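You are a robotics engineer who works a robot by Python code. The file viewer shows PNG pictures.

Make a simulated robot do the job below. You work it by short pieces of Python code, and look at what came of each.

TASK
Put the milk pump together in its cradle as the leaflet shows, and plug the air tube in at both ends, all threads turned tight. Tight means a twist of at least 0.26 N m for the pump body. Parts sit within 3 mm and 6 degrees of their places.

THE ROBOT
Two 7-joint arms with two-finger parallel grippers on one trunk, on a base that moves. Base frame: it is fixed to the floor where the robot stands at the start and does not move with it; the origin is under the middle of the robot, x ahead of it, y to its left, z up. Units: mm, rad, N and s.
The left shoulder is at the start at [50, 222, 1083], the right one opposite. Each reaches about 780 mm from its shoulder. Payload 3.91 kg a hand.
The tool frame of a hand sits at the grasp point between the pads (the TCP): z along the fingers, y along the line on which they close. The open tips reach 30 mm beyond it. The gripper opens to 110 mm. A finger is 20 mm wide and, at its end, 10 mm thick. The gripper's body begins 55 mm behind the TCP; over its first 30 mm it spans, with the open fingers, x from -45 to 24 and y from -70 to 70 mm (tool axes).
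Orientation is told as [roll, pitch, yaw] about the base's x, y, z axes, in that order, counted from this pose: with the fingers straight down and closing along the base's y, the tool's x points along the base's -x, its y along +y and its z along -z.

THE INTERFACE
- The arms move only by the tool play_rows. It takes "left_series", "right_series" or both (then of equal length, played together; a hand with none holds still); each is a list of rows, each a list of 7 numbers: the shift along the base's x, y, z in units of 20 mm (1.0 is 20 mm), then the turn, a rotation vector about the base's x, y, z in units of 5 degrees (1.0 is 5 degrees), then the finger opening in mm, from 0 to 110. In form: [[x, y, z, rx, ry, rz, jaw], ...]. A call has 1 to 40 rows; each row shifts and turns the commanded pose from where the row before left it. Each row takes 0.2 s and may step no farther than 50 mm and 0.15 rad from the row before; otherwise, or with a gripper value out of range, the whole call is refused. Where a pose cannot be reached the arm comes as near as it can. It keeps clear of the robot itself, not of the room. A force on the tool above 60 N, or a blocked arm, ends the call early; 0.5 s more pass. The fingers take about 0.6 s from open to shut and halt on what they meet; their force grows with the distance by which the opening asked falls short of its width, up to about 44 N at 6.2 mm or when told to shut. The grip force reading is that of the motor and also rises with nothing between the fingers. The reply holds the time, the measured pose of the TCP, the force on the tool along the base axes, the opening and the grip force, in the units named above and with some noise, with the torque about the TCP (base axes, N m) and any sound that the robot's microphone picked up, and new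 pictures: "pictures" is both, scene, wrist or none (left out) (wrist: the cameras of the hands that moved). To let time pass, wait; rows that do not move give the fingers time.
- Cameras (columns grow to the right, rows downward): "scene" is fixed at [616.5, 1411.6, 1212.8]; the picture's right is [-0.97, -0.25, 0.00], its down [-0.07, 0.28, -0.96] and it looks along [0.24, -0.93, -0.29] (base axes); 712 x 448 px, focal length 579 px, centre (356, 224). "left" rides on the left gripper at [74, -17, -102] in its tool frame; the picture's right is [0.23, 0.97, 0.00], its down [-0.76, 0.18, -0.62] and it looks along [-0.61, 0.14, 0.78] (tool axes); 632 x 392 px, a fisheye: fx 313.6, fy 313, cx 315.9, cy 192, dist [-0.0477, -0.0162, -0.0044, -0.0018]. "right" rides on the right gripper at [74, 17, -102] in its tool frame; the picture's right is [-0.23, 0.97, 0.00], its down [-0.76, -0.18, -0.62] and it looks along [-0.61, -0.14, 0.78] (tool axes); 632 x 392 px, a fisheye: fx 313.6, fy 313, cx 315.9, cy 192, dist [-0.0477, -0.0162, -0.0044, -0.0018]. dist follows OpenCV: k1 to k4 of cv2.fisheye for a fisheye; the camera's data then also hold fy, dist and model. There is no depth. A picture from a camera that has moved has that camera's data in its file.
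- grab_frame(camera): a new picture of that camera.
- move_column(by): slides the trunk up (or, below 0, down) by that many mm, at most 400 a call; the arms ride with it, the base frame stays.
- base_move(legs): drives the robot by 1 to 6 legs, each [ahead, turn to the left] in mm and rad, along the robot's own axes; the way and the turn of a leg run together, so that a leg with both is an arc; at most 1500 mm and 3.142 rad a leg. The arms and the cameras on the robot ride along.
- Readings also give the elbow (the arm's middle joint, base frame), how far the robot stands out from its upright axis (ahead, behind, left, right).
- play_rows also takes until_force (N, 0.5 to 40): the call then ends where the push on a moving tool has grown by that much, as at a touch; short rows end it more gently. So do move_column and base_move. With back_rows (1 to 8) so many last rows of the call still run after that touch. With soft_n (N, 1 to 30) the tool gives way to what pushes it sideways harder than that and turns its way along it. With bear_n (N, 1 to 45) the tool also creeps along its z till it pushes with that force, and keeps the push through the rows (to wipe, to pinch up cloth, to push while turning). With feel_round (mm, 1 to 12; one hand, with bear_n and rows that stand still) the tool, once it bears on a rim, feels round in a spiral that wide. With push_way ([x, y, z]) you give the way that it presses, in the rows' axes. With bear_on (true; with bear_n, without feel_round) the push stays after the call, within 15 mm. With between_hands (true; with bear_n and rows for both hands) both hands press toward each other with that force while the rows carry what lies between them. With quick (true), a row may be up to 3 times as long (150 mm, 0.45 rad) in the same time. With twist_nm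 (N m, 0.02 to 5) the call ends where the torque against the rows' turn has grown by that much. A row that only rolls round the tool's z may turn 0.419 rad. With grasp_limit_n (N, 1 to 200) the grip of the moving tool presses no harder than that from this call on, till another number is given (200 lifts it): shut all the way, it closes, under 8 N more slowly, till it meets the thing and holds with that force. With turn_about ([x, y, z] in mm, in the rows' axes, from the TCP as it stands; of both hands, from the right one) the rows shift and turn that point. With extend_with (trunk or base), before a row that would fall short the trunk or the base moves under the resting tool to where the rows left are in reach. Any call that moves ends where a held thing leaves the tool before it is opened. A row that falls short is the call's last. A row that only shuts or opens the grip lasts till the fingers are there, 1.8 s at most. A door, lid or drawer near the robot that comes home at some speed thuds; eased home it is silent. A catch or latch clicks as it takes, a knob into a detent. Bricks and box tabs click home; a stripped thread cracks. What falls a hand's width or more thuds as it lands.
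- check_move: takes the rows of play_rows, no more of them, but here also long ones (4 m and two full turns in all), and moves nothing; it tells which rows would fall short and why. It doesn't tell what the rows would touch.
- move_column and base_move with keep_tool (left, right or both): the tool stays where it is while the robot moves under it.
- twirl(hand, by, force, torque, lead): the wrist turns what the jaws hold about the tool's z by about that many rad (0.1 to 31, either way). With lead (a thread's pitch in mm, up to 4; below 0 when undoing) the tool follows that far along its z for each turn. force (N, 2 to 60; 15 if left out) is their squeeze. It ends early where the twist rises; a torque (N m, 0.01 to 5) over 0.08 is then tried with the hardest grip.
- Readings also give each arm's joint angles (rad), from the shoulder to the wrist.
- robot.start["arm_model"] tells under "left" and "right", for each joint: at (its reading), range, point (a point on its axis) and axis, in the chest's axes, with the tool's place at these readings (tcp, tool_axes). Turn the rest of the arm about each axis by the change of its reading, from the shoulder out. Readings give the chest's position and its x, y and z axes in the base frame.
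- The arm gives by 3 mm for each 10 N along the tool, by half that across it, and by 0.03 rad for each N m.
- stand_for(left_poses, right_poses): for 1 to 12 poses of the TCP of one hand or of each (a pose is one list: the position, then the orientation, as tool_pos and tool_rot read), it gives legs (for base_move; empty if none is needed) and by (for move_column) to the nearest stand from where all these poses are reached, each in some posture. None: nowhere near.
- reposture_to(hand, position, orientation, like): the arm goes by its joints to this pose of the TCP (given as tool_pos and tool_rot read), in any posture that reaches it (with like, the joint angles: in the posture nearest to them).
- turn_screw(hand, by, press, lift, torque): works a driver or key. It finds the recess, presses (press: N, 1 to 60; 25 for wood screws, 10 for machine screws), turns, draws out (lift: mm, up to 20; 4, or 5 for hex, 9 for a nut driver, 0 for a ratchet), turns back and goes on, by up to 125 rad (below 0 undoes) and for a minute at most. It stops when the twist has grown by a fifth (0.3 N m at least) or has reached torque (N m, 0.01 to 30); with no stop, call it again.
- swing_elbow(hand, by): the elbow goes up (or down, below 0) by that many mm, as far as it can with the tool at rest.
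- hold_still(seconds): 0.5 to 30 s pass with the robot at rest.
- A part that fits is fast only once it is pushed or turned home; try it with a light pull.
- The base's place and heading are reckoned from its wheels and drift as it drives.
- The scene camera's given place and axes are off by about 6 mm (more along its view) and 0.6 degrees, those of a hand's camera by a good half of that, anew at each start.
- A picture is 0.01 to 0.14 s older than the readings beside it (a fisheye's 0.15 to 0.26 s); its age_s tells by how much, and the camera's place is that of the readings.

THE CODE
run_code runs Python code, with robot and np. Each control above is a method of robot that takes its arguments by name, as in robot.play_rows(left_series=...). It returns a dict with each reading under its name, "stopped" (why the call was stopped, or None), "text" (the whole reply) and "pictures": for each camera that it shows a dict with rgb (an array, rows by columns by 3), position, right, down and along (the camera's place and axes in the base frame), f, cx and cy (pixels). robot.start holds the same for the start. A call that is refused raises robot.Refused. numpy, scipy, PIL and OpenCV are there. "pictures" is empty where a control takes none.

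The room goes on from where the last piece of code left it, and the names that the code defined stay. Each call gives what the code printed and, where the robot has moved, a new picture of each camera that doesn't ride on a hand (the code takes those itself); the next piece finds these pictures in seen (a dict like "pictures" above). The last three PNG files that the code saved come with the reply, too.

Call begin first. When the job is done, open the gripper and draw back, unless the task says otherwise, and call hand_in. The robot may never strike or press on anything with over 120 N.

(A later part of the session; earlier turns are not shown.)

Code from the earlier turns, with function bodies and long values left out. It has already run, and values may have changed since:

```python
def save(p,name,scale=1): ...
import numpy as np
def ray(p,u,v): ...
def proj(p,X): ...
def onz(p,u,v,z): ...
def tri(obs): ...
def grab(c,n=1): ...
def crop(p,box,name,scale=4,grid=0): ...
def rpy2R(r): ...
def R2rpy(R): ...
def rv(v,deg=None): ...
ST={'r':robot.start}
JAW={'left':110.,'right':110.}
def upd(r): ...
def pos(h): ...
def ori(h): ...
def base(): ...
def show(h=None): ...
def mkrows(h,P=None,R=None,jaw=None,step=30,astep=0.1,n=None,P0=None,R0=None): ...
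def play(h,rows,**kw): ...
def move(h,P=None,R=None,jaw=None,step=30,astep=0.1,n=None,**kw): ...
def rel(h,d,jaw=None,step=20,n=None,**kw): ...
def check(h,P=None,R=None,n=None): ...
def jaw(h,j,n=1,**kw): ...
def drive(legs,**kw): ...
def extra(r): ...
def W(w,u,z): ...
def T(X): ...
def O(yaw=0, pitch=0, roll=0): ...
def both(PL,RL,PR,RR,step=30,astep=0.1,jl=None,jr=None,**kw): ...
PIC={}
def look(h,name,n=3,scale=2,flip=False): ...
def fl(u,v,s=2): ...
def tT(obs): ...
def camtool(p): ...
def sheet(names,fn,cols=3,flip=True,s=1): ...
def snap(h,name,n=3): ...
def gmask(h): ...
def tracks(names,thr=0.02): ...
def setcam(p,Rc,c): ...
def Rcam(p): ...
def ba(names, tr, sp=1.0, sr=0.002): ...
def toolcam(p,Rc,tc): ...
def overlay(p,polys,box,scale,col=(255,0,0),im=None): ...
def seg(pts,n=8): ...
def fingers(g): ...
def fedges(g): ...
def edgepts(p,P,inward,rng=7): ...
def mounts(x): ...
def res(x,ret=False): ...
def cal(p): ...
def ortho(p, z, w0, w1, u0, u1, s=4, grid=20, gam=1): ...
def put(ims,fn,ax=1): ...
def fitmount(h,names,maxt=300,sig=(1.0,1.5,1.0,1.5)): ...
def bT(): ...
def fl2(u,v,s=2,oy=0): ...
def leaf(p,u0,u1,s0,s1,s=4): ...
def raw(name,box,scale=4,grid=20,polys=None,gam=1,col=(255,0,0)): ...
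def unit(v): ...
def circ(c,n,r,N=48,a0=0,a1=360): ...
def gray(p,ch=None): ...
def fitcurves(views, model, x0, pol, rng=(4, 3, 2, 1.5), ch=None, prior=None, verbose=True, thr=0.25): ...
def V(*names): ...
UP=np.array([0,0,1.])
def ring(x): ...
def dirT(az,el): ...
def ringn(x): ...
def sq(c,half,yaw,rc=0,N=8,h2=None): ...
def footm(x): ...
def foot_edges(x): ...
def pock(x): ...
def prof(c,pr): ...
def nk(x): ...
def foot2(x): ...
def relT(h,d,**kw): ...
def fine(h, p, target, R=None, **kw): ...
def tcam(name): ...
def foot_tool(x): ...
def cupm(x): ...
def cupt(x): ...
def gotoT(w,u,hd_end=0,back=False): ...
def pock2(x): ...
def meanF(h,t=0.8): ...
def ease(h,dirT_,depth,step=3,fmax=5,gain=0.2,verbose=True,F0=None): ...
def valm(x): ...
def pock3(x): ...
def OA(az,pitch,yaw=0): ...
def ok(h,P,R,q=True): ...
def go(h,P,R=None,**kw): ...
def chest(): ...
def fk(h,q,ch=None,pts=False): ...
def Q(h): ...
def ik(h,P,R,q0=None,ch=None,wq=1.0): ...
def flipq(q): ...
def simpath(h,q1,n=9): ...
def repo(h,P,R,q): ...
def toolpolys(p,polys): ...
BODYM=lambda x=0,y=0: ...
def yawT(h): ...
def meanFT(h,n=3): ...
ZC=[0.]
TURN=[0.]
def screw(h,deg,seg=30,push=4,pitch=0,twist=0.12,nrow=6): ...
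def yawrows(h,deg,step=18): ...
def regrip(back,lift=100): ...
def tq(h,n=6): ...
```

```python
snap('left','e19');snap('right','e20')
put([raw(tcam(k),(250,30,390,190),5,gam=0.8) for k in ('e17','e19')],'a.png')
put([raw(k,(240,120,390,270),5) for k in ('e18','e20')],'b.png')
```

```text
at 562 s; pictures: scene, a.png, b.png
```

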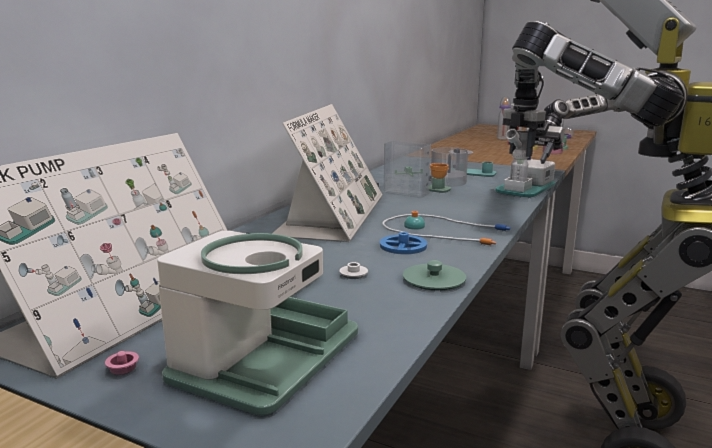

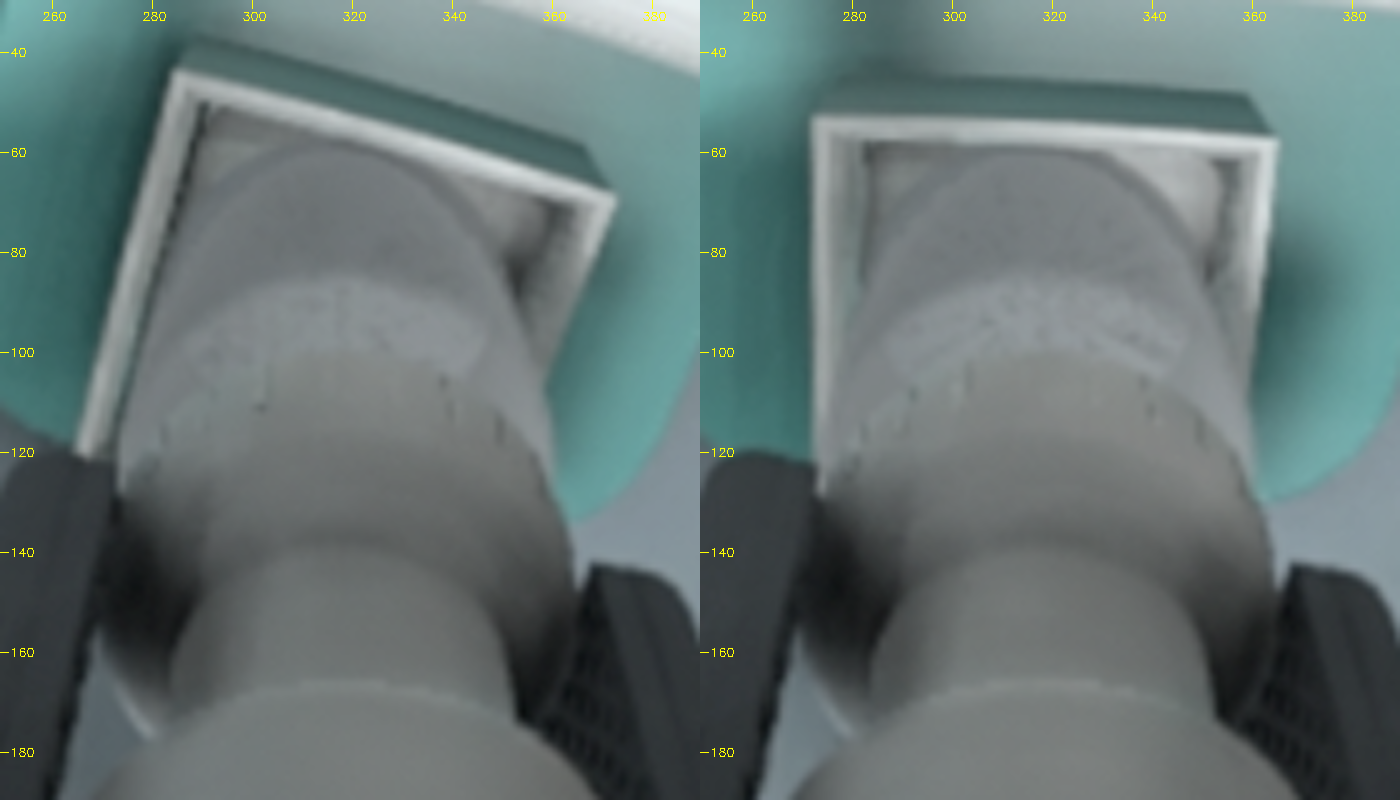

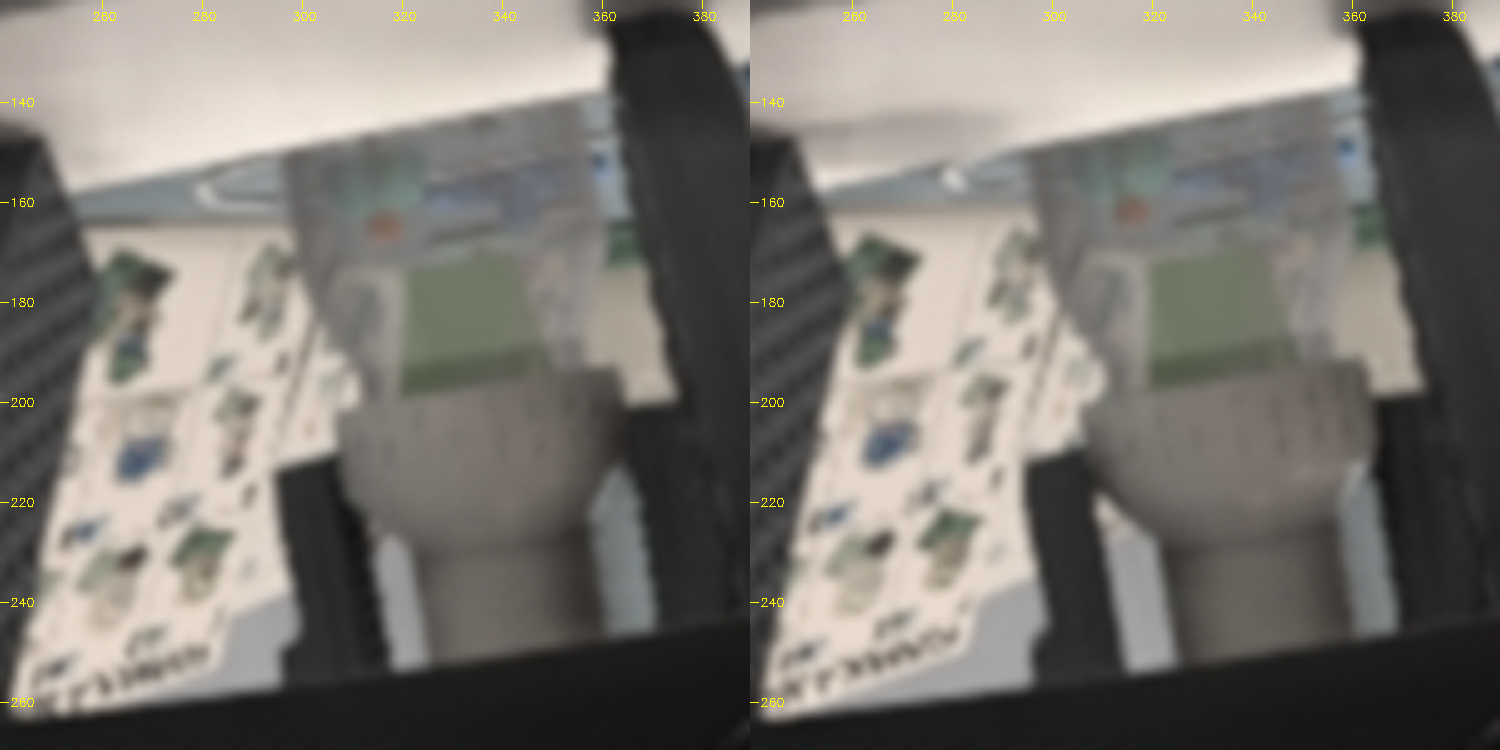

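```python
for i in range(20):
    r=play('left',[[0,0,0,0,0,-1/5,0.]]*3);extra(r);t0=T(r['left_wrist_torque'])[2]
    t=tq('left',3);print(round(yawT('left'),1),'t0 %.2f'%t0,'Tq',t,'F',T(ST['r']['left_mean force']),'R',T(ST['r']['right_mean force']))
    if t[2]>0.31: break
    if i==1: snap('left','e21')
snap('left','e22');snap('right','e23')
put([raw(tcam(k),(250,30,390,190),4,gam=0.8) for k in ('e19','e21','e22') if k in PIC],'a.png')
```

```text
68.4 t0 0.36 Tq [-0.03 -0.04  0.17] F [ 1.25 -0.17  1.97] R [ 0.33 -0.15 12.05]
65.1 t0 0.38 Tq [-0.06  0.06  0.19] F [-1.3  -1.13  2.04] R [ 0.19  0.21 12.54]
62.2 t0 0.47 Tq [-0.01 -0.04  0.21] F [ 1.15 -0.37  2.19] R [ 0.01 -0.22 12.37]
59.4 t0 0.51 Tq [ 0.   -0.02  0.25] F [ 1.11 -0.74  2.36] R [-0.03 -0.11 12.89]
56.5 t0 0.57 Tq [0.1  0.02 0.26] F [0.55 1.18 2.24] R [ 0.21 -0.11 12.39]
53.2 t0 0.58 Tq [-0.01 -0.04  0.31] F [ 1.16 -0.43  2.04] R [-0.13 -0.06 12.81]
50.3 t0 0.65 Tq [-0.07  0.06  0.31] F [ 0.2  -1.1   1.69] R [-0.03 -0.12 12.68]
at 580 s; pictures: scene, a.png
```

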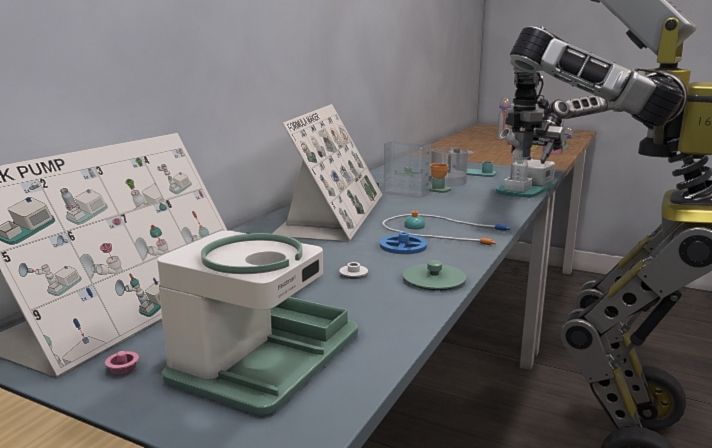

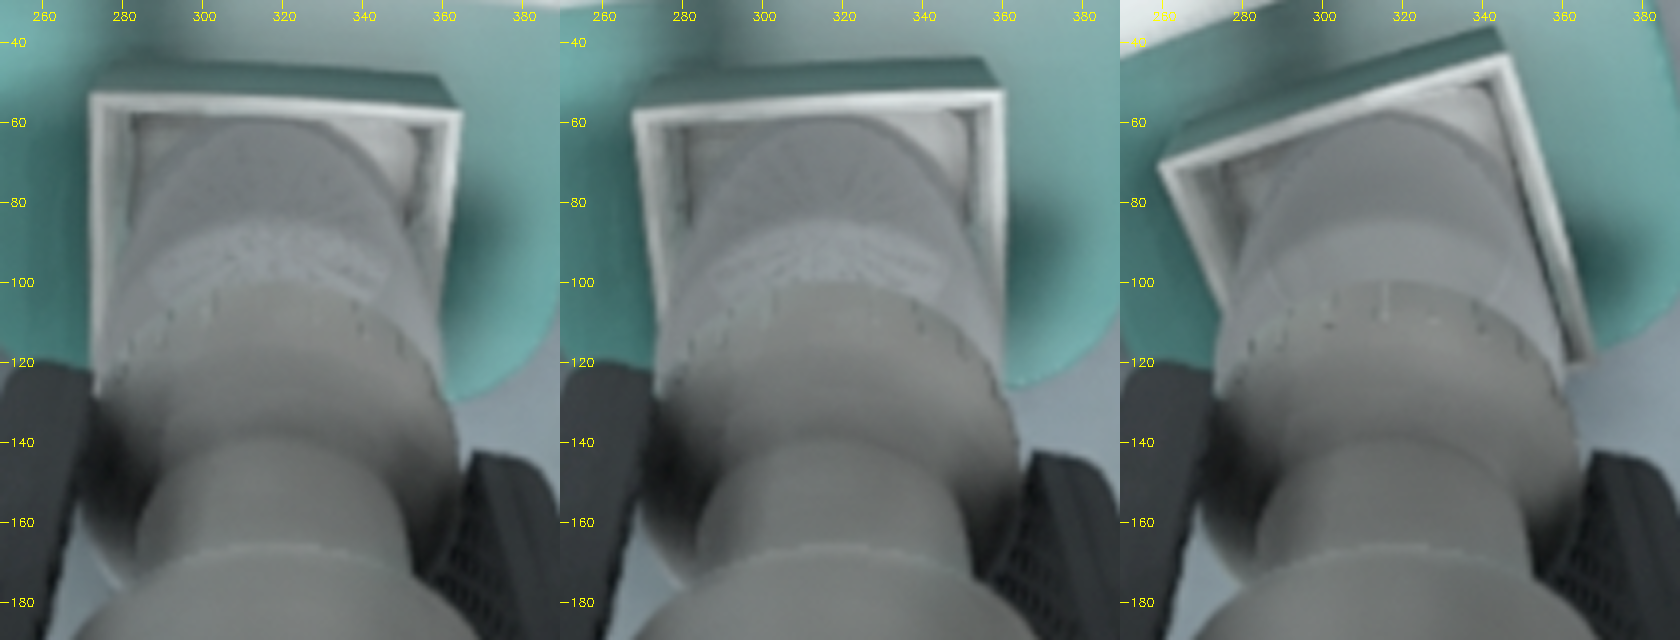

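```python
print({k:v for k,v in ST['r'].items() if k not in robot.start and k!='pictures'})
for i in range(5):
    print(tq('left',3))
print(ST['r']['text'])
```

```text
{"left joints allow a turn about the tool's z of": [2.094, -4.363], "right joints allow a turn about the tool's z of": [4.363, -2.269], 'left_mean force': [-0.62, -1.12, 2.02], 'right_mean force': [-0.19, -0.06, 12.57], 'stopped in row 10 (right hand)': "the force on the tool changed by as much as was asked; the commanded pose now lies on the row's line, as far along as the tool got", 'stopped in row 13 (right hand)': "the force on the tool changed by as much as was asked; the commanded pose now lies on the row's line, as far along as the tool got", 'stopped in row 17 (right hand)': "the force on the tool changed by as much as was asked; the commanded pose now lies on the row's line, as far along as the tool got", 'stopped in row 4 (left hand)': 'the torque grew by the amount asked; the commanded pose is now the measured one'}
[-0.03  0.05  0.19]
[-0.07  0.07  0.17]
[-0.01  0.06  0.21]
[-0.03  0.06  0.17]
[-0.02  0.05  0.17]
clock: 587.7
left_tool_pos: [569.1, -326.4, 925.7]
left_tool_rot: [-0.002, 0.0, 0.666]
left_contact_force: [1.1, -1.0, 2.3]
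left_mean force: [-0.3, -0.64, 1.77]
left_wrist_torque: [-0.01, 0.02, 0.19]
left_finger_gap: 45.0
left_grasp_force: 33.4
left_joint angles: [1.995, 0.236, -1.944, 1.756, -1.196, 1.251, -0.874]
left_elbow: [559.5, -48.9, 1202.3]
right_tool_pos: [525.0, -439.6, 883.2]
right_tool_rot: [0.001, -0.901, 1.198]
right_contact_force: [0.2, 1.2, 12.5]
right_mean force: [0.11, 0.14, 12.7]
right_wrist_torque: [0.24, 0.06, 0.0]
right_finger_gap: 53.8
right_grasp_force: 0.1
right_joint angles: [1.154, 1.162, -1.403, 2.142, 1.866, -0.702, -0.724]
right_elbow: [248.3, -756.1, 1034.8]
trunk travel left (down, up): [-326.0, 157.0]
robot x, y, heading: [185.5, -247.3, -0.229]
stands out: [449.0, 293.0, 333.0, 552.0]
chest position: [185.2, -244.7, 1084.2]
chest axes: [[0.9753, -0.2207, 0.0009], [0.2207, 0.9753, -0.0001], [-0.0009, 0.0003, 1.0]]
at 588 s; pictures: scene
```

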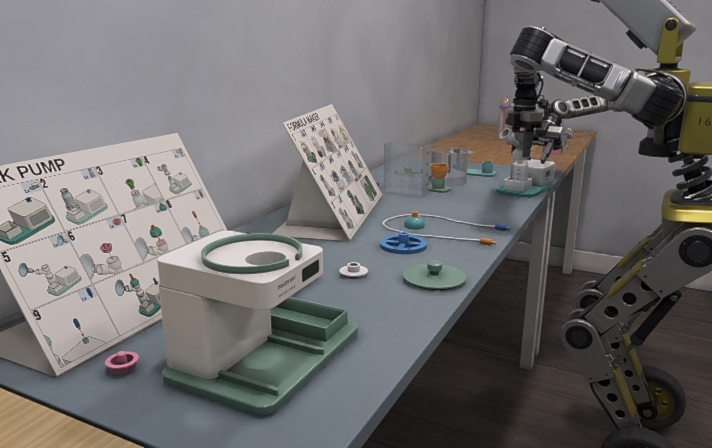

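```python
KNOWN=set(robot.start.keys())|{'left_mean force','right_mean force',"left joints allow a turn about the tool's z of","right joints allow a turn about the tool's z of"}
def extra(r):
    for l in r['text'].split('\n'):
        if l.split(':')[0] not in KNOWN: print('  >',l)
def screw(h,deg,seg=30,push=4,pitch=3,twist=0.12,nrow=6,nm=1):
    F,Tq=meanFT(h,1);done=0
    while done<abs(deg)-1e-6:
        a=min(seg,abs(deg)-done)*np.sign(deg)
        lat=np.r_[F[:2],0]*0.15*(np.linalg.norm(F[:2])>0.8)
        dz=np.clip((F[2]-push)*0.25,-1.2,1.2)-pitch*a/360
        d=W(*(lat+[0,0,dz]));y0=yawT(h)
        rows=[[*(d/nrow/20),0,0,-a/5/nrow,JAW[h]] for _ in range(nrow)]
        r=play(h,[list(map(float,x)) for x in rows],**({'twist_nm':twist} if twist else {}));done+=abs(a);ZC[0]+=dz
        F,Tq=meanFT(h,nm);TURN[0]+=((y0-yawT(h)+180)%360-180)
        print('turned %.0f yaw %.1f zc %.2f t0 %.2f'%(TURN[0],yawT(h),ZC[0],r[h+'_wrist_torque'][2]),T(pos(h)),'F',F,'Tq',Tq,'j7',Q(h)[6]);extra(r)
        if r['stopped']: return r
TURN[0]=261-50.3+360
screw('left',-40,seg=8,push=2,twist=None)
screw('left',-172,seg=43,push=2,twist=0.25)
print(meanF('right'))
```

```text
turned 564 yaw 57.3 zc -3.56 t0 -0.53 [ 624.81 -200.46  925.7 ] F [ 0.51 -1.07  2.15] Tq [-0.03 -0.03 -0.31] j7 -0.759
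turned 555 yaw 65.6 zc -3.46 t0 -0.42 [ 624.31 -200.97  925.7 ] F [ 0.79 -0.64  1.79] Tq [ 0.01 -0.03 -0.2 ] j7 -0.616
turned 547 yaw 73.8 zc -3.44 t0 -0.29 [ 624.33 -201.07  925.7 ] F [2.14 0.47 2.07] Tq [ 0.05 -0.18 -0.09] j7 -0.478
turned 539 yaw 81.5 zc -3.36 t0 -0.25 [ 624.77 -200.26  925.8 ] F [-0.69 -1.3   1.65] Tq [-0.05  0.05 -0.12] j7 -0.356
turned 531 yaw 89.7 zc -3.38 t0 -0.09 [ 624.65 -201.1   925.7 ] F [-0.4   0.28  1.84] Tq [ 0.11  0.   -0.08] j7 -0.223
turned 488 yaw 132.8 zc -2.98 t0 0.00 [ 624.95 -200.63  926.2 ] F [-0.83 -0.79 -0.14] Tq [-0.09  0.06 -0.02] j7 0.473
turned 445 yaw 176.0 zc -3.16 t0 -0.07 [ 624.21 -200.48  926.5 ] F [-1.63 -0.84  4.3 ] Tq [-0.05  0.09 -0.03] j7 1.148
turned 402 yaw 218.7 zc -2.22 t0 -0.05 [ 624.34 -200.15  927.  ] F [-0.91 -1.28  2.  ] Tq [-0.06  0.03 -0.01] j7 1.803
turned 359 yaw 261.7 zc -1.86 t0 -0.04 [ 624.88 -199.83  926.2 ] F [-0.93 -0.92 -0.69] Tq [-0.05  0.11 -0.03] j7 2.496
[ 0.18  0.08 12.72]
at 607 s; pictures: scene
```

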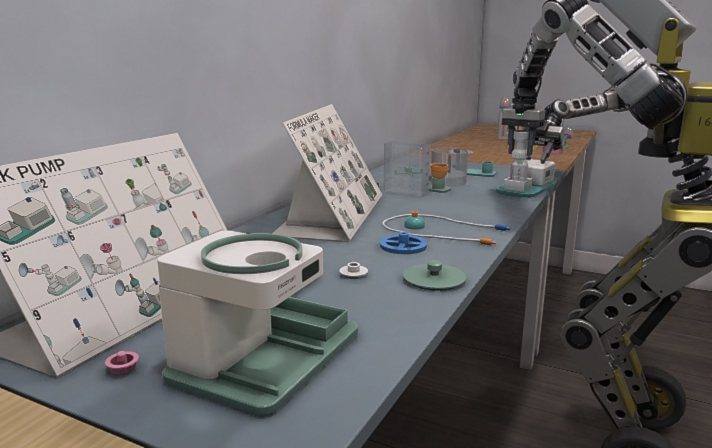

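```python
def grip(h='left',f=35,pre=51):
    jaw(h,pre,2);jaw(h,0,1,grasp_limit_n=f);jaw(h,0,3);print('grip',meanFT(h,1),ST['r'][h+'_finger_gap'])
regrip(-180);grip()
screw('left',-180,seg=45,push=2,twist=0.25)
regrip(-200);grip()
screw('left',-150,seg=37.5,push=2,twist=0.25)
snap('right','e24');snap('left','e25')
put([raw(k,(280,160,380,240),6) for k in('e7','e24')],'a.png')
put(raw(tcam('e25'),(200,30,440,270),3,polys=BODYM()),'b.png')
```

```text
[ 623.96 -199.82  928.7 ] 81.87566892419464 [ 0.13 -0.13  0.01] [ 1.92  0.26 -1.85  1.75 -1.27  1.34 -0.29]
grip (array([-0.53,  0.39,  0.47]), array([-0.  , -0.04,  0.01])) 45.2
turned 314 yaw 126.9 zc -2.23 t0 -0.01 [ 623.84 -199.23  928.5 ] F [-1.27 -0.75  1.91] Tq [-0.07  0.11  0.  ] j7 0.468
turned 269 yaw 172.2 zc -1.88 t0 -0.06 [ 624.12 -199.58  927.9 ] F [-1.17 -0.37  4.74] Tq [-0.    0.05 -0.05] j7 1.218
turned 224 yaw 217.0 zc -0.82 t0 -0.06 [ 624.   -200.01  928.3 ] F [-0.41  0.25  1.93] Tq [ 0.14 -0.01  0.05] j7 1.951
turned 179 yaw 262.0 zc -0.46 t0 -0.02 [ 623.57 -199.9   929.8 ] F [-0.18  0.19 -0.45] Tq [-0.03  0.    0.01] j7 2.649
[ 624.33 -199.64  929.1 ] 61.93673765364199 [ 0.24 -0.12  0.32] [ 1.81  0.28 -1.73  1.75 -1.36  1.45 -0.61]
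grip (array([ 0.19, -0.01, -0.22]), array([-0.03, -0.06,  0.02])) 44.4
turned 142 yaw 99.3 zc -0.91 t0 -0.05 [ 624.69 -200.38  929.6 ] F [-1.62  1.06  2.56] Tq [ 0.05  0.15 -0.08] j7 0.021
turned 104 yaw 136.8 zc -0.46 t0 -0.03 [ 624.24 -200.17  930.  ] F [-1.1  -0.57  0.  ] Tq [-0.08  0.08 -0.03] j7 0.668
turned 66 yaw 174.4 zc -0.65 t0 -0.04 [ 623.28 -200.47  930.9 ] F [-1.54 -1.34  1.65] Tq [-0.15  0.21 -0.06] j7 1.306
turned 29 yaw 211.8 zc -0.42 t0 -0.04 [ 623.01 -200.63  931.2 ] F [-0.95 -1.67  1.95] Tq [-0.09  0.02  0.02] j7 1.943
at 663 s; pictures: scene, a.png, b.png
```

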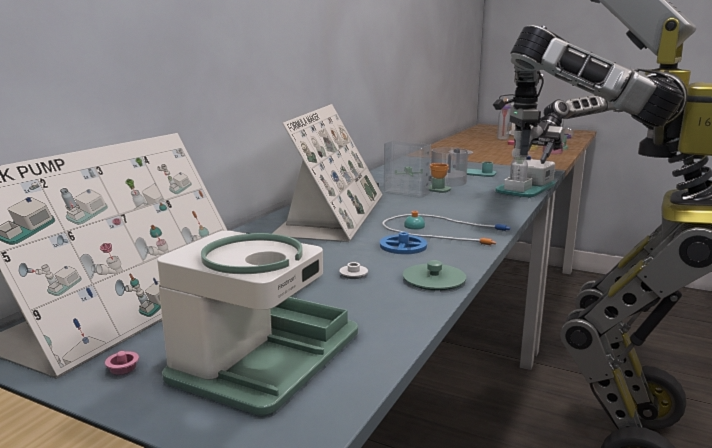

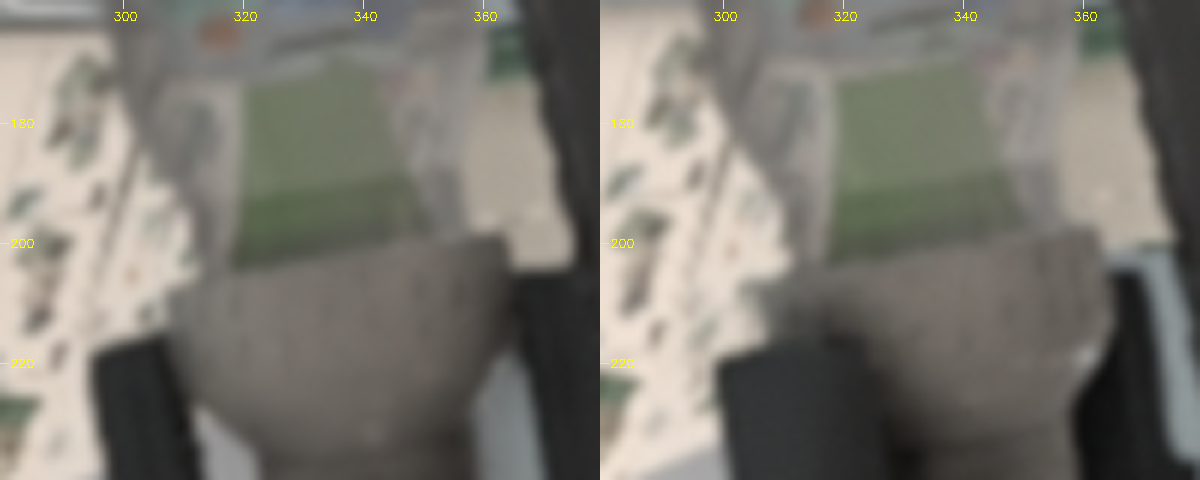

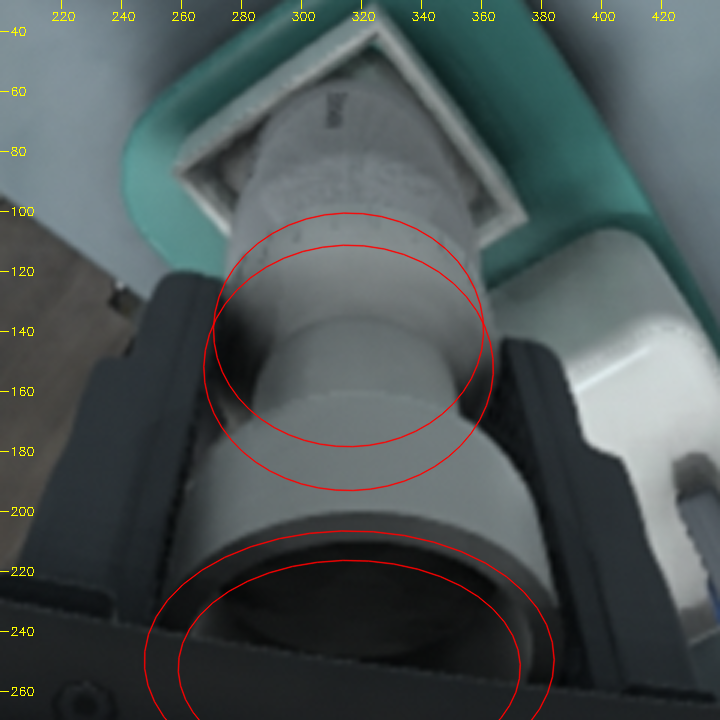

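```python
screw('left',-53.5,seg=18,push=0.5,twist=0.25)
for i in range(4):
    relT('left',(0,0,1.2),n=2);print(T(pos('left')),meanF('left'))
snap('right','e26')
put([raw(k,(280,140,380,240),6) for k in('e24','e26')],'a.png')
```

```text
turned 11 yaw 229.7 zc 0.20 t0 -0.02 [ 625.78 -200.66  930.9 ] F [-0.63  0.18 -0.72] Tq [ 0.07  0.06 -0.02] j7 2.238
turned -7 yaw 247.8 zc 0.05 t0 -0.03 [ 624.44 -200.64  931.7 ] F [-0.48 -0.67  1.64] Tq [-0.03 -0.04  0.02] j7 2.541
turned -24 yaw 265.3 zc 0.48 t0 -0.04 [ 624.39 -200.85  931.7 ] F [ 0.25 -0.17  2.  ] Tq [-0.02 -0.01  0.  ] j7 2.826
[ 624.57 -201.22  932.5 ] [ 0.15 -0.44 -0.13]
[ 625.85 -200.03  933.4 ] [-0.56 -0.02 -0.03]
[ 625.2  -200.37  934.5 ] [ 0.12  0.07 -0.3 ]
[ 624.09 -200.41  937.2 ] [-0.2   0.24 -0.51]
at 676 s; pictures: scene, a.png
```

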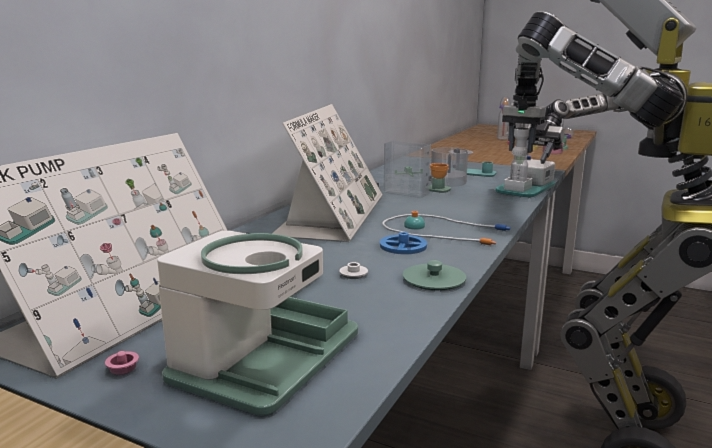

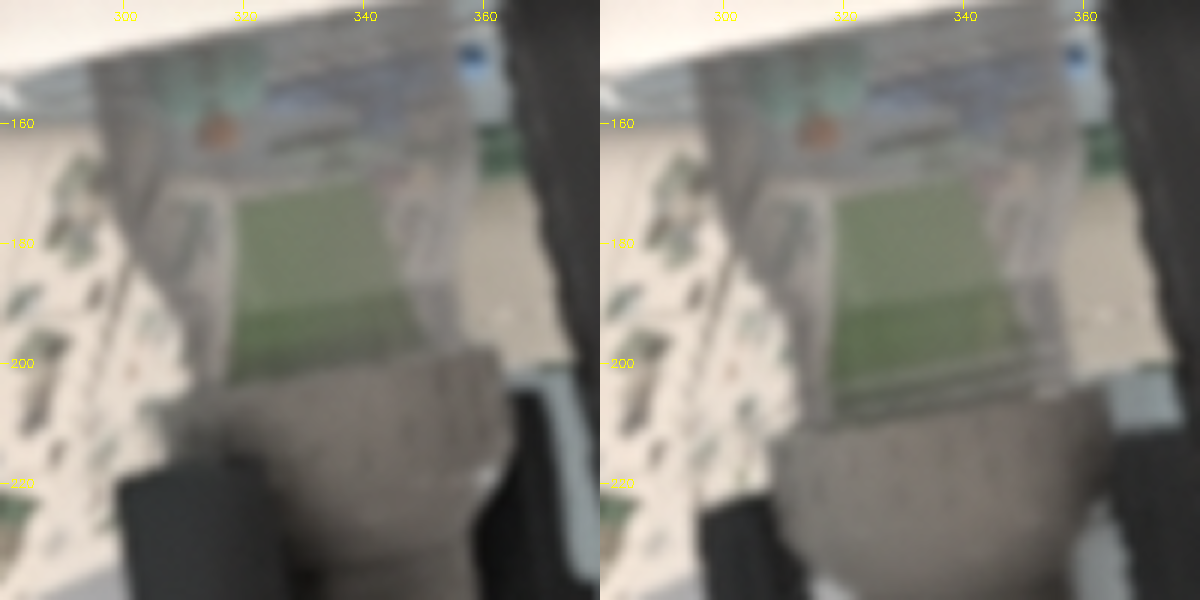

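```python
relT('left',(0,0,2),n=2)
ease('left',(0,0,-1),12,1.2,3)
TURN[0]=0;ZC[0]=0;print(yawT('left'))
screw('left',325,seg=32.5,push=3.5,twist=0.15)
snap('right','e27');snap('left','e28')
put([raw(k,(280,160,380,240),6) for k in('e11','e27')],'a.png')
put(raw(tcam('e28'),(200,30,440,270),3,polys=BODYM()),'b.png')
```

```text
1.2 [ 624.37 -200.76  937.8 ] F [-0.25 -0.05 -0.53] Tq [ 0.02 -0.03  0.  ] []
2.4 [ 623.93 -202.07  934.8 ] F [ 0.05  0.28 -0.11] Tq [-0.01  0.02 -0.04] []
3.6 [ 625.07 -200.71  934.3 ] F [-0.23  0.15 -0.33] Tq [-0.02  0.01  0.  ] []
4.8 [ 624.14 -201.11  933.6 ] F [-0.05 -0.04 -0.13] Tq [-0.01  0.05  0.03] []
6.0 [ 624.63 -201.52  931.3 ] F [ 0.14 -0.71 -0.15] Tq [0.   0.04 0.01] []
7.2 [ 624.43 -199.62  931.4 ] F [ 0.58 -0.33  1.58] Tq [0. 0. 0.] []
8.4 [ 624.95 -200.12  931.  ] F [0.64 0.15 3.95] Tq [ 0.12  0.03 -0.03] []
265.23278068536183
turned 32 yaw 233.1 zc -0.16 t0 0.01 [ 625.12 -199.98  930.9 ] F [-1.25 -0.05  1.94] Tq [0.04 0.11 0.03] j7 2.29
turned 65 yaw 200.6 zc -0.82 t0 0.04 [ 625.2  -200.37  930.6 ] F [-1.59  0.04  2.02] Tq [0.07 0.13 0.01] j7 1.751
turned 97 yaw 167.8 zc -1.46 t0 0.05 [ 625.27 -201.18  930.4 ] F [-1.46 -1.13  3.86] Tq [-0.08  0.03  0.04] j7 1.203
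turned 130 yaw 135.3 zc -1.64 t0 0.07 [ 625.7  -200.78  930.1 ] F [-1.05 -0.81  3.74] Tq [-0.12  0.04  0.05] j7 0.641
turned 162 yaw 103.1 zc -1.85 t0 0.03 [ 624.56 -200.71  929.3 ] F [-1.61  0.02  2.12] Tq [-0.07  0.08  0.01] j7 0.089
turned 195 yaw 70.2 zc -2.47 t0 0.04 [ 624.59 -201.32  930.  ] F [-0.17  1.73  2.06] Tq [0.11 0.01 0.03] j7 -0.466
turned 227 yaw 37.8 zc -3.10 t0 0.06 [ 625.13 -200.49  929.1 ] F [1.29 1.01 4.16] Tq [0.02 0.02 0.02] j7 -1.026
turned 260 yaw 5.4 zc -3.21 t0 0.03 [ 625.58 -200.7   928.8 ] F [ 0.69 -0.28  1.73] Tq [ 0.02 -0.06 -0.02] j7 -1.592
turned 292 yaw 332.9 zc -3.92 t0 0.05 [ 624.37 -199.83  929.9 ] F [-0.22 -1.53  3.73] Tq [-0.05  0.1   0.04] j7 -2.157
turned 325 yaw 300.1 zc -4.13 t0 0.02 [ 624.34 -201.58  927.9 ] F [ 0.35 -1.86  3.5 ] Tq [-0.12  0.06  0.03] j7 -2.717
at 708 s; pictures: scene, a.png, b.png
```

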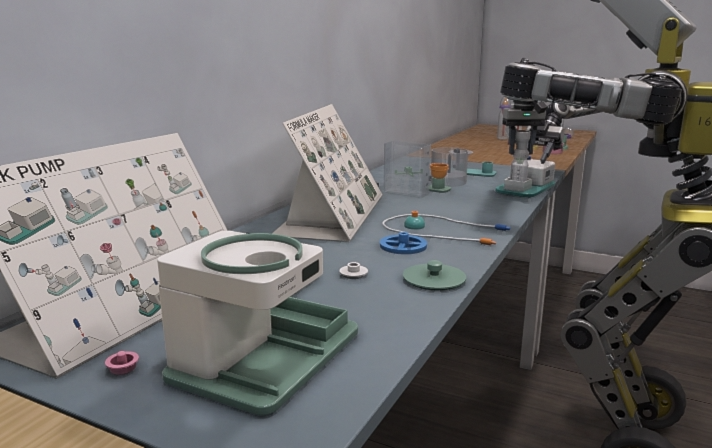

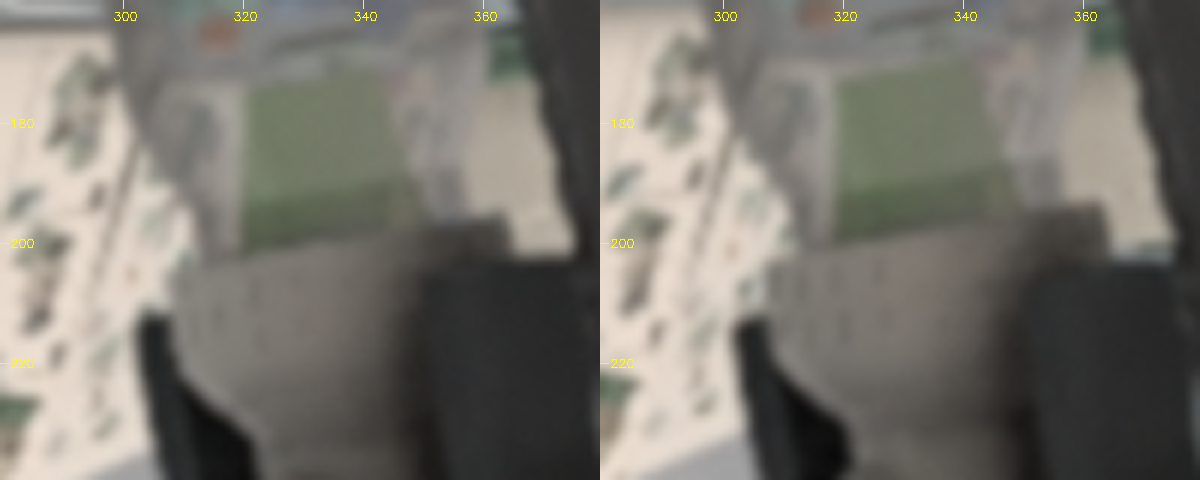

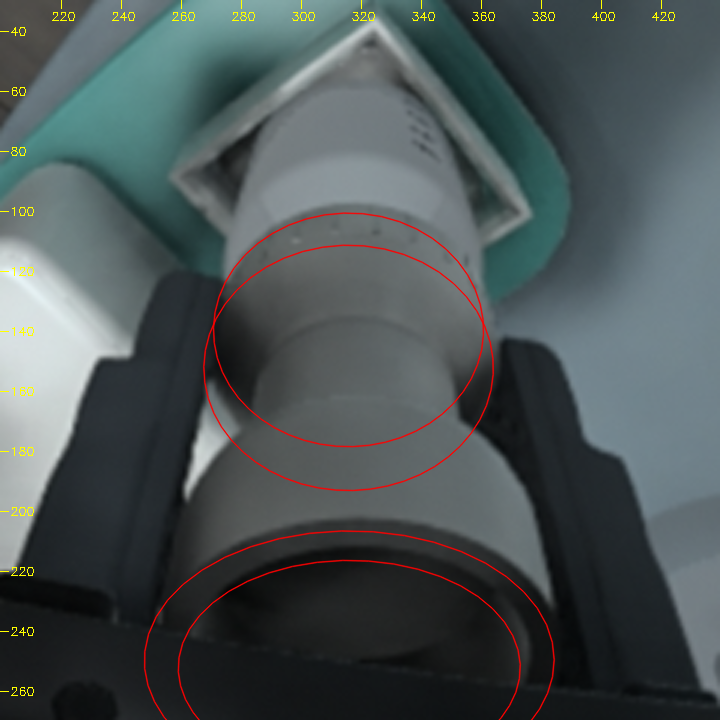

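```python
regrip(200);relT('left',(0,0,-1.5));grip()
screw('left',190,seg=38,push=3,twist=0.15)
regrip(180);grip()
print('right',meanF('right'))
screw('left',48,seg=6,push=2.5,twist=None,nrow=4)
snap('right','e29');snap('left','e30')
put([raw(k,(280,160,380,240),6) for k in('e23','e29')],'a.png')
put(raw(tcam('e30'),(200,30,440,270),3,polys=BODYM()),'b.png')
```

```text
[ 625.27 -199.23  927.2 ] 140.26006824802553 [ 0.1  -0.14 -0.17] [ 2.09  0.19 -2.05  1.75 -1.09  1.17  0.65]
grip (array([-0.92, -0.96,  2.3 ]), array([-0.03,  0.05,  0.  ])) 44.9
turned 363 yaw 102.2 zc -3.58 t0 -0.03 [ 624.91 -201.87  926.7 ] F [ 0.78 -1.2   1.67] Tq [-0.13 -0.1  -0.01] j7 0.024
turned 401 yaw 64.2 zc -4.23 t0 0.03 [ 624.62 -201.93  926.4 ] F [ 0.56 -0.73  1.93] Tq [-0.19 -0.17 -0.04] j7 -0.616
turned 439 yaw 26.4 zc -4.81 t0 0.05 [ 624.19 -200.89  927.3 ] F [-1.51 -1.45  2.08] Tq [-0.27  0.17 -0.04] j7 -1.267
turned 477 yaw 348.4 zc -5.36 t0 0.02 [ 623.   -201.05  925.7 ] F [-1.17 -1.8   2.18] Tq [-0.26  0.22  0.05] j7 -1.908
turned 515 yaw 310.4 zc -5.88 t0 0.03 [ 622.82 -200.68  925.4 ] F [-1.11 -0.99  1.97] Tq [-0.16  0.22  0.01] j7 -2.562
[ 624.41 -199.52  924.6 ] 130.34789839226227 [-0.14 -0.08  0.04] [ 2.21  0.11 -2.2   1.75 -0.94  1.03  0.39]
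grip (array([-0.87, -0.79,  2.06]), array([-0.1 ,  0.04,  0.03])) 45.1
right [ 0.06  0.37 12.8 ]
turned 521 yaw 124.4 zc -5.47 t0 0.06 [ 624.1  -199.99  924.9 ] F [ 0.4  -0.5   1.37] Tq [-0.04 -0.07  0.04] j7 0.305
turned 527 yaw 118.5 zc -5.80 t0 0.05 [ 623.78 -200.88  924.7 ] F [-0.15 -0.5   1.5 ] Tq [ 0.01 -0.14  0.08] j7 0.213
turned 533 yaw 112.6 zc -6.10 t0 0.06 [ 624.01 -200.52  924.7 ] F [-1.08 -0.46  4.06] Tq [-0.01  0.02  0.09] j7 0.119
turned 539 yaw 106.5 zc -5.76 t0 0.17 [ 624.03 -200.62  924.7 ] F [ 0.43 -1.11  1.7 ] Tq [-0.14 -0.1   0.09] j7 0.021
turned 545 yaw 100.6 zc -6.01 t0 0.20 [ 623.89 -200.45  924.7 ] F [-0.38 -1.19  1.7 ] Tq [-0.04 -0.02  0.23] j7 -0.072
turned 551 yaw 94.8 zc -6.26 t0 0.33 [ 623.84 -200.66  924.6 ] F [ 0.23 -1.64  3.67] Tq [-0.06 -0.1   0.19] j7 -0.161
turned 557 yaw 88.9 zc -6.02 t0 0.34 [ 624.54 -198.67  924.8 ] F [-1.29 -1.49  4.78] Tq [-0.07  0.01  0.22] j7 -0.267
turned 562 yaw 82.9 zc -5.50 t0 0.47 [ 624.56 -198.77  924.8 ] F [-1.2  -1.43  1.76] Tq [-0.03  0.05  0.3 ] j7 -0.361
at 771 s; pictures: scene, a.png, b.png
```

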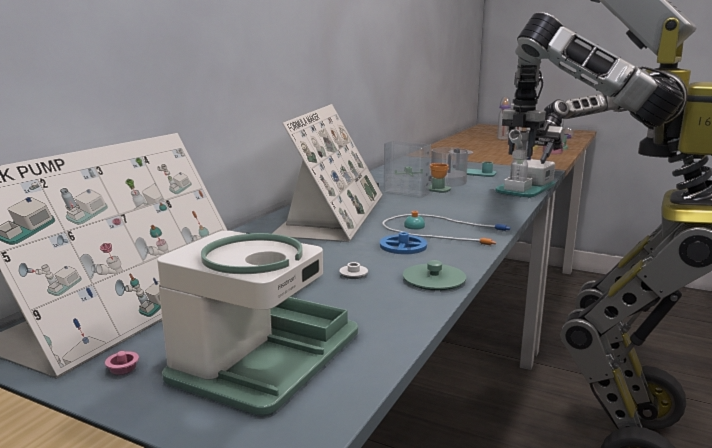

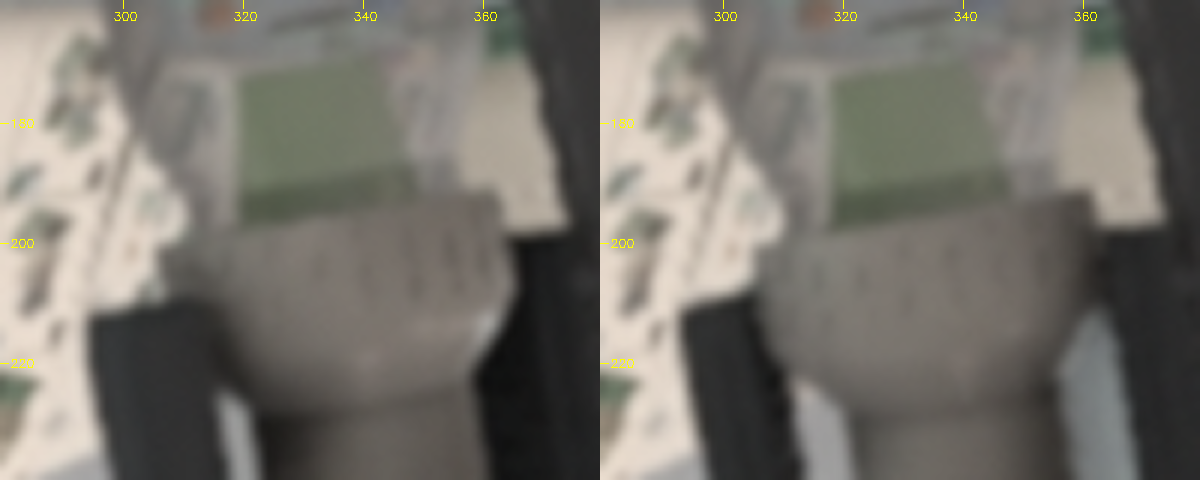

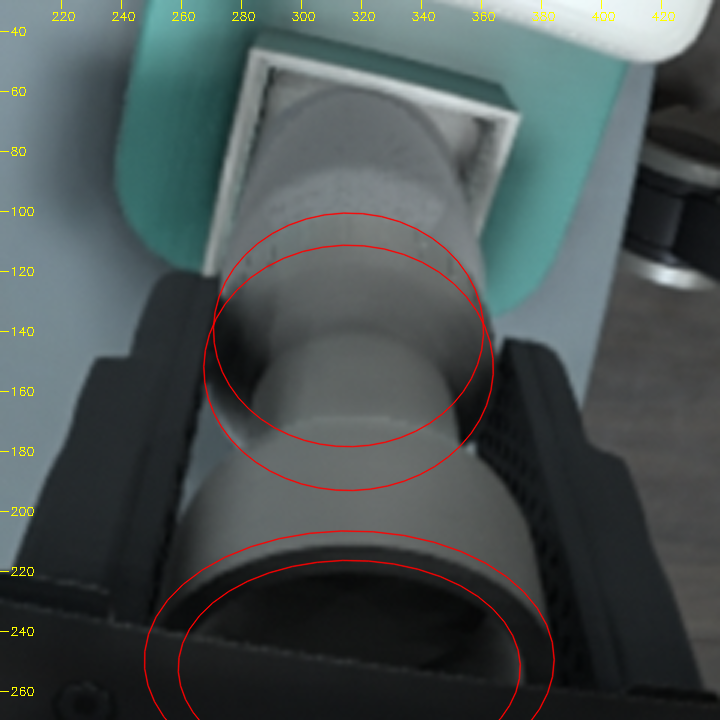

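```python
screw('left',3.5,seg=3.5,push=2.5,twist=None,nrow=3)
F=meanF('left');relT('left',(0,0,F[2]*0.3))
jaw('left',60,4)
relT('left',(0,0,100),step=15,until_force=5)
jaw('left',110,2)
relT('right',(0,0,6));relT('right',(0,-20,50))
go('left',(615,-130,1040),O(40,0))
g0=cal(snap('left','g0'))
go('left',(618,-50,1015),OA(-90,35,90))
g1=cal(snap('left','g1'));show()
put([raw(k,(130,0,500,270),2.3) for k in('g0','g1')],'a.png')
```

```text
turned 566 yaw 79.4 zc -5.63 t0 0.54 [ 624.04 -201.13  925.  ] F [-0.15  0.7  -0.35] Tq [ 0.07 -0.    0.34] j7 -0.415
left pos [593.7, -176.7, 1015.1] rot [-0.613, -0.002, -0.206] F [0.3, -0.2, -0.7] T [-0.01, -0.01, 0.03] gap 110.0 gf 0.1 q [1.913, 1.115, -1.674, 2.025, -0.97, 1.199, -2.258] elb [475.0, 181.5, 1131.9]
right pos [521.4, -458.4, 931.9] rot [0.0, -0.89, 1.199] F [0.0, 0.1, 0.3] T [-0.02, 0.03, 0.01] gap 53.8 gf 0.1 q [1.232, 1.232, -1.307, 2.166, 1.977, -0.834, -0.709] elb [234.9, -766.8, 1047.6]
  stopped: None | base [185.5, -247.3, -0.229] chest z 1084.4 out [429.0, 293.0, 544.0, 562.0] t 787.9
at 788 s; pictures: scene, a.png
```

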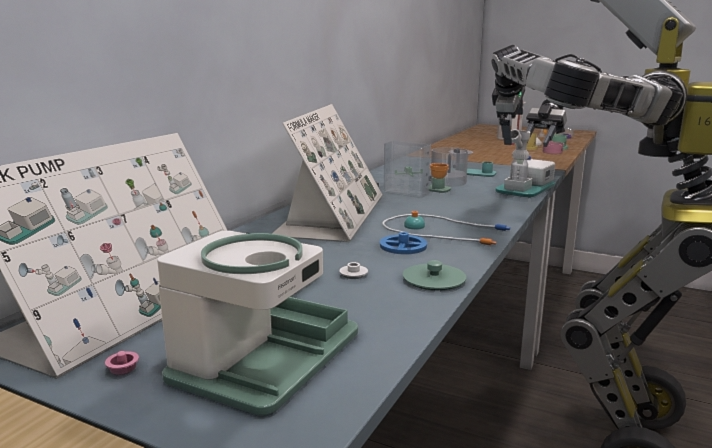

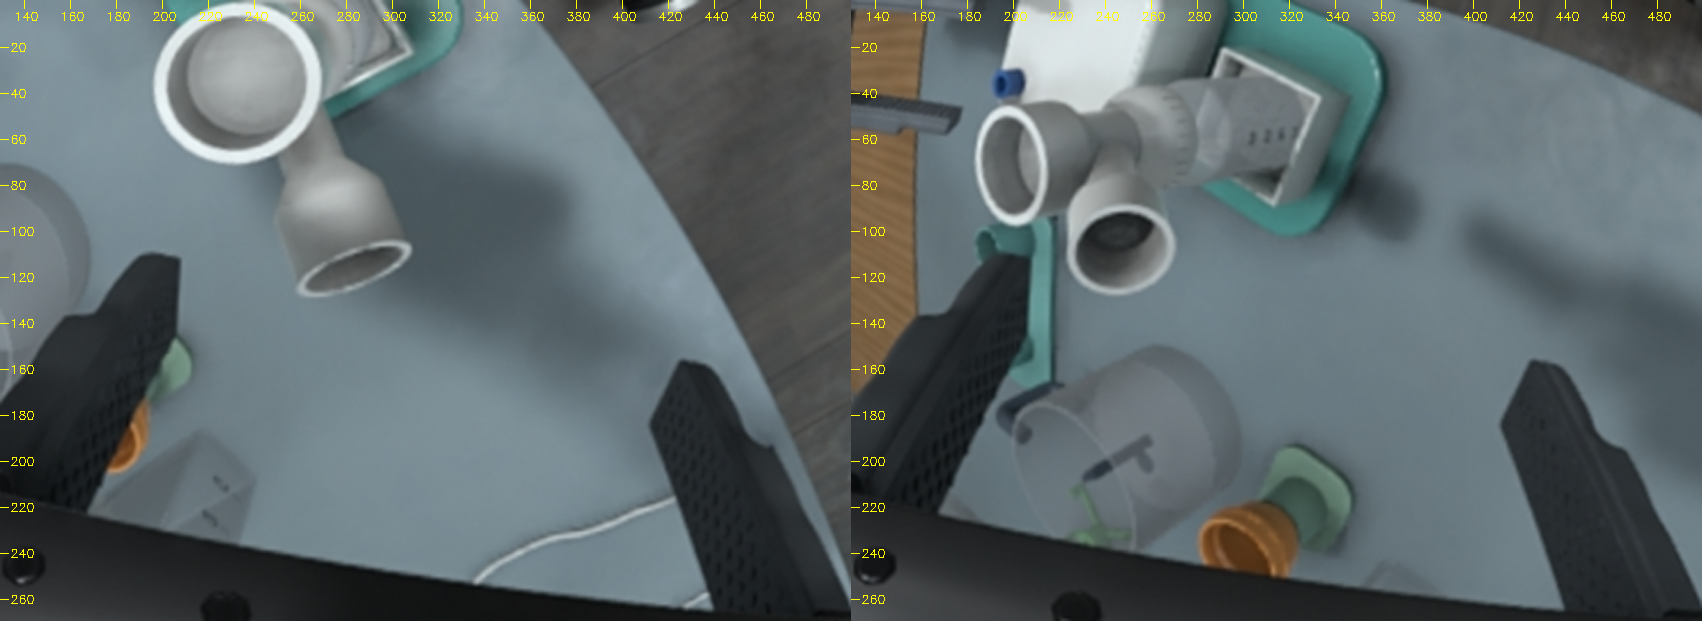

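```python
c0_=tT([(g0,232.5,35.5),(g1,199,71.5)]);p0_=tT([(g0,283.5,116),(g1,246.5,107.5)]);print(c0_,p0_)
cupA=fitcurves([g0,g1],lambda x:[circ(W(*x[:3]),UP,22.2),circ(W(*x[:3]),UP,18.5)],c0_[0],[-1,1])
portA=fitcurves([g0,g1],ringn,[*p0_[0],81,35,16.5,13.7],[-1,1])
d=portA[:3]-cupA;print(d,np.degrees(np.arctan2(d[1],d[0])),np.hypot(*d[:2]))
put([raw(k,(170,0,350,140),4.5,polys=ringn(portA)+ring([*cupA,22.2,18.5])) for k in('g0','g1')],'a.png')
```

```text
(array([ 623.71, -200.37,  962.54]), [0.29, 0.29]) (array([ 633.31, -140.56,  963.27]), [0.1, 0.1])
fit [ 623.88 -200.59  963.23] med 0.2 n 192
fit [ 633.84 -139.95  963.27   81.01   38.31   16.52   13.93] med 0.19 n 189
[ 9.95 60.64  0.04] 80.67739124101448 61.45246196005742
at 788 s; pictures: a.png
```

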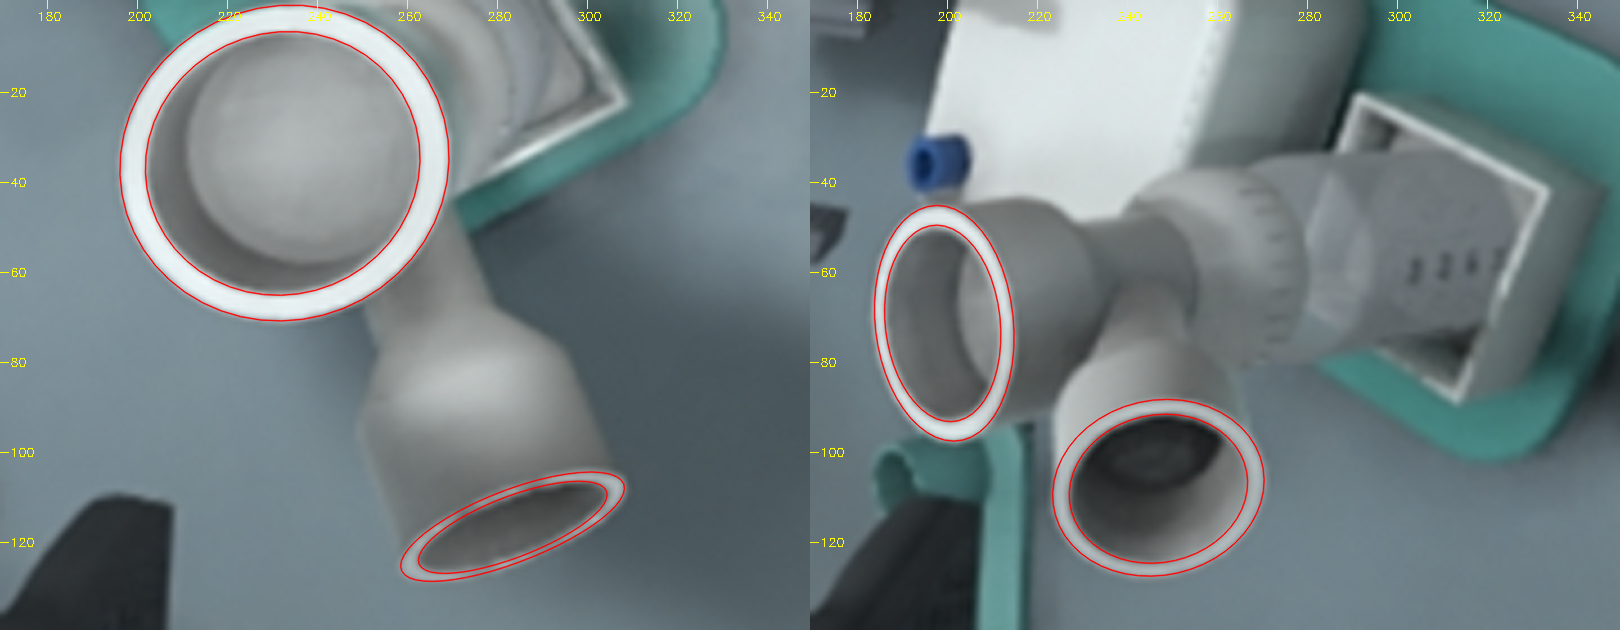

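```python
go('right',(600,-450,1050),OA(50,40),jaw=110)
go('left',(560,-90,1040),O(-9,10))
go('left',(555,-135,1000),O(-9,22),until_force=4)
g2=cal(snap('left','g2',5))
def portm(x):
    c=W(*x[:3]);n=dirT(x[3],x[4]);return [circ(c,n,16.5),circ(c,n,13.9)]
def cyl_sil(p,c,n,r,s0,s1,N=8):
    out=[]
    v=c-p['position'];v=v-(v@n)*n;D=np.linalg.norm(v);v/=D;t=np.cross(n,v);a=np.arcsin(r/D)
    for sg in(1,-1):
        o=r*(sg*t*np.cos(a)-v*np.sin(a));out.append(np.linspace(c+n*s0+o,c+n*s1+o,N))
    return out
def pm2(x): 
    c=W(*x[:3]);n=dirT(80.8,x[3]);return cyl_sil(g2,c,n,x[4],-18,-1)
x=fitcurves([g2],pm2,[*portA[:3],37,16.5],[0,0],rng=(4,3,2),prior=[.3,1,1,10,1])
put(raw(g2,(220,90,400,250),6,polys=pm2(x)+portm([*x[:3],80.8,x[3]])+ring([*cupA,22.2,18.5])),'a.png')
```

```text
fit [ 633.85 -140.11  963.45   38.06   16.14] med 0.11 n 21
at 795 s; pictures: scene, a.png
```

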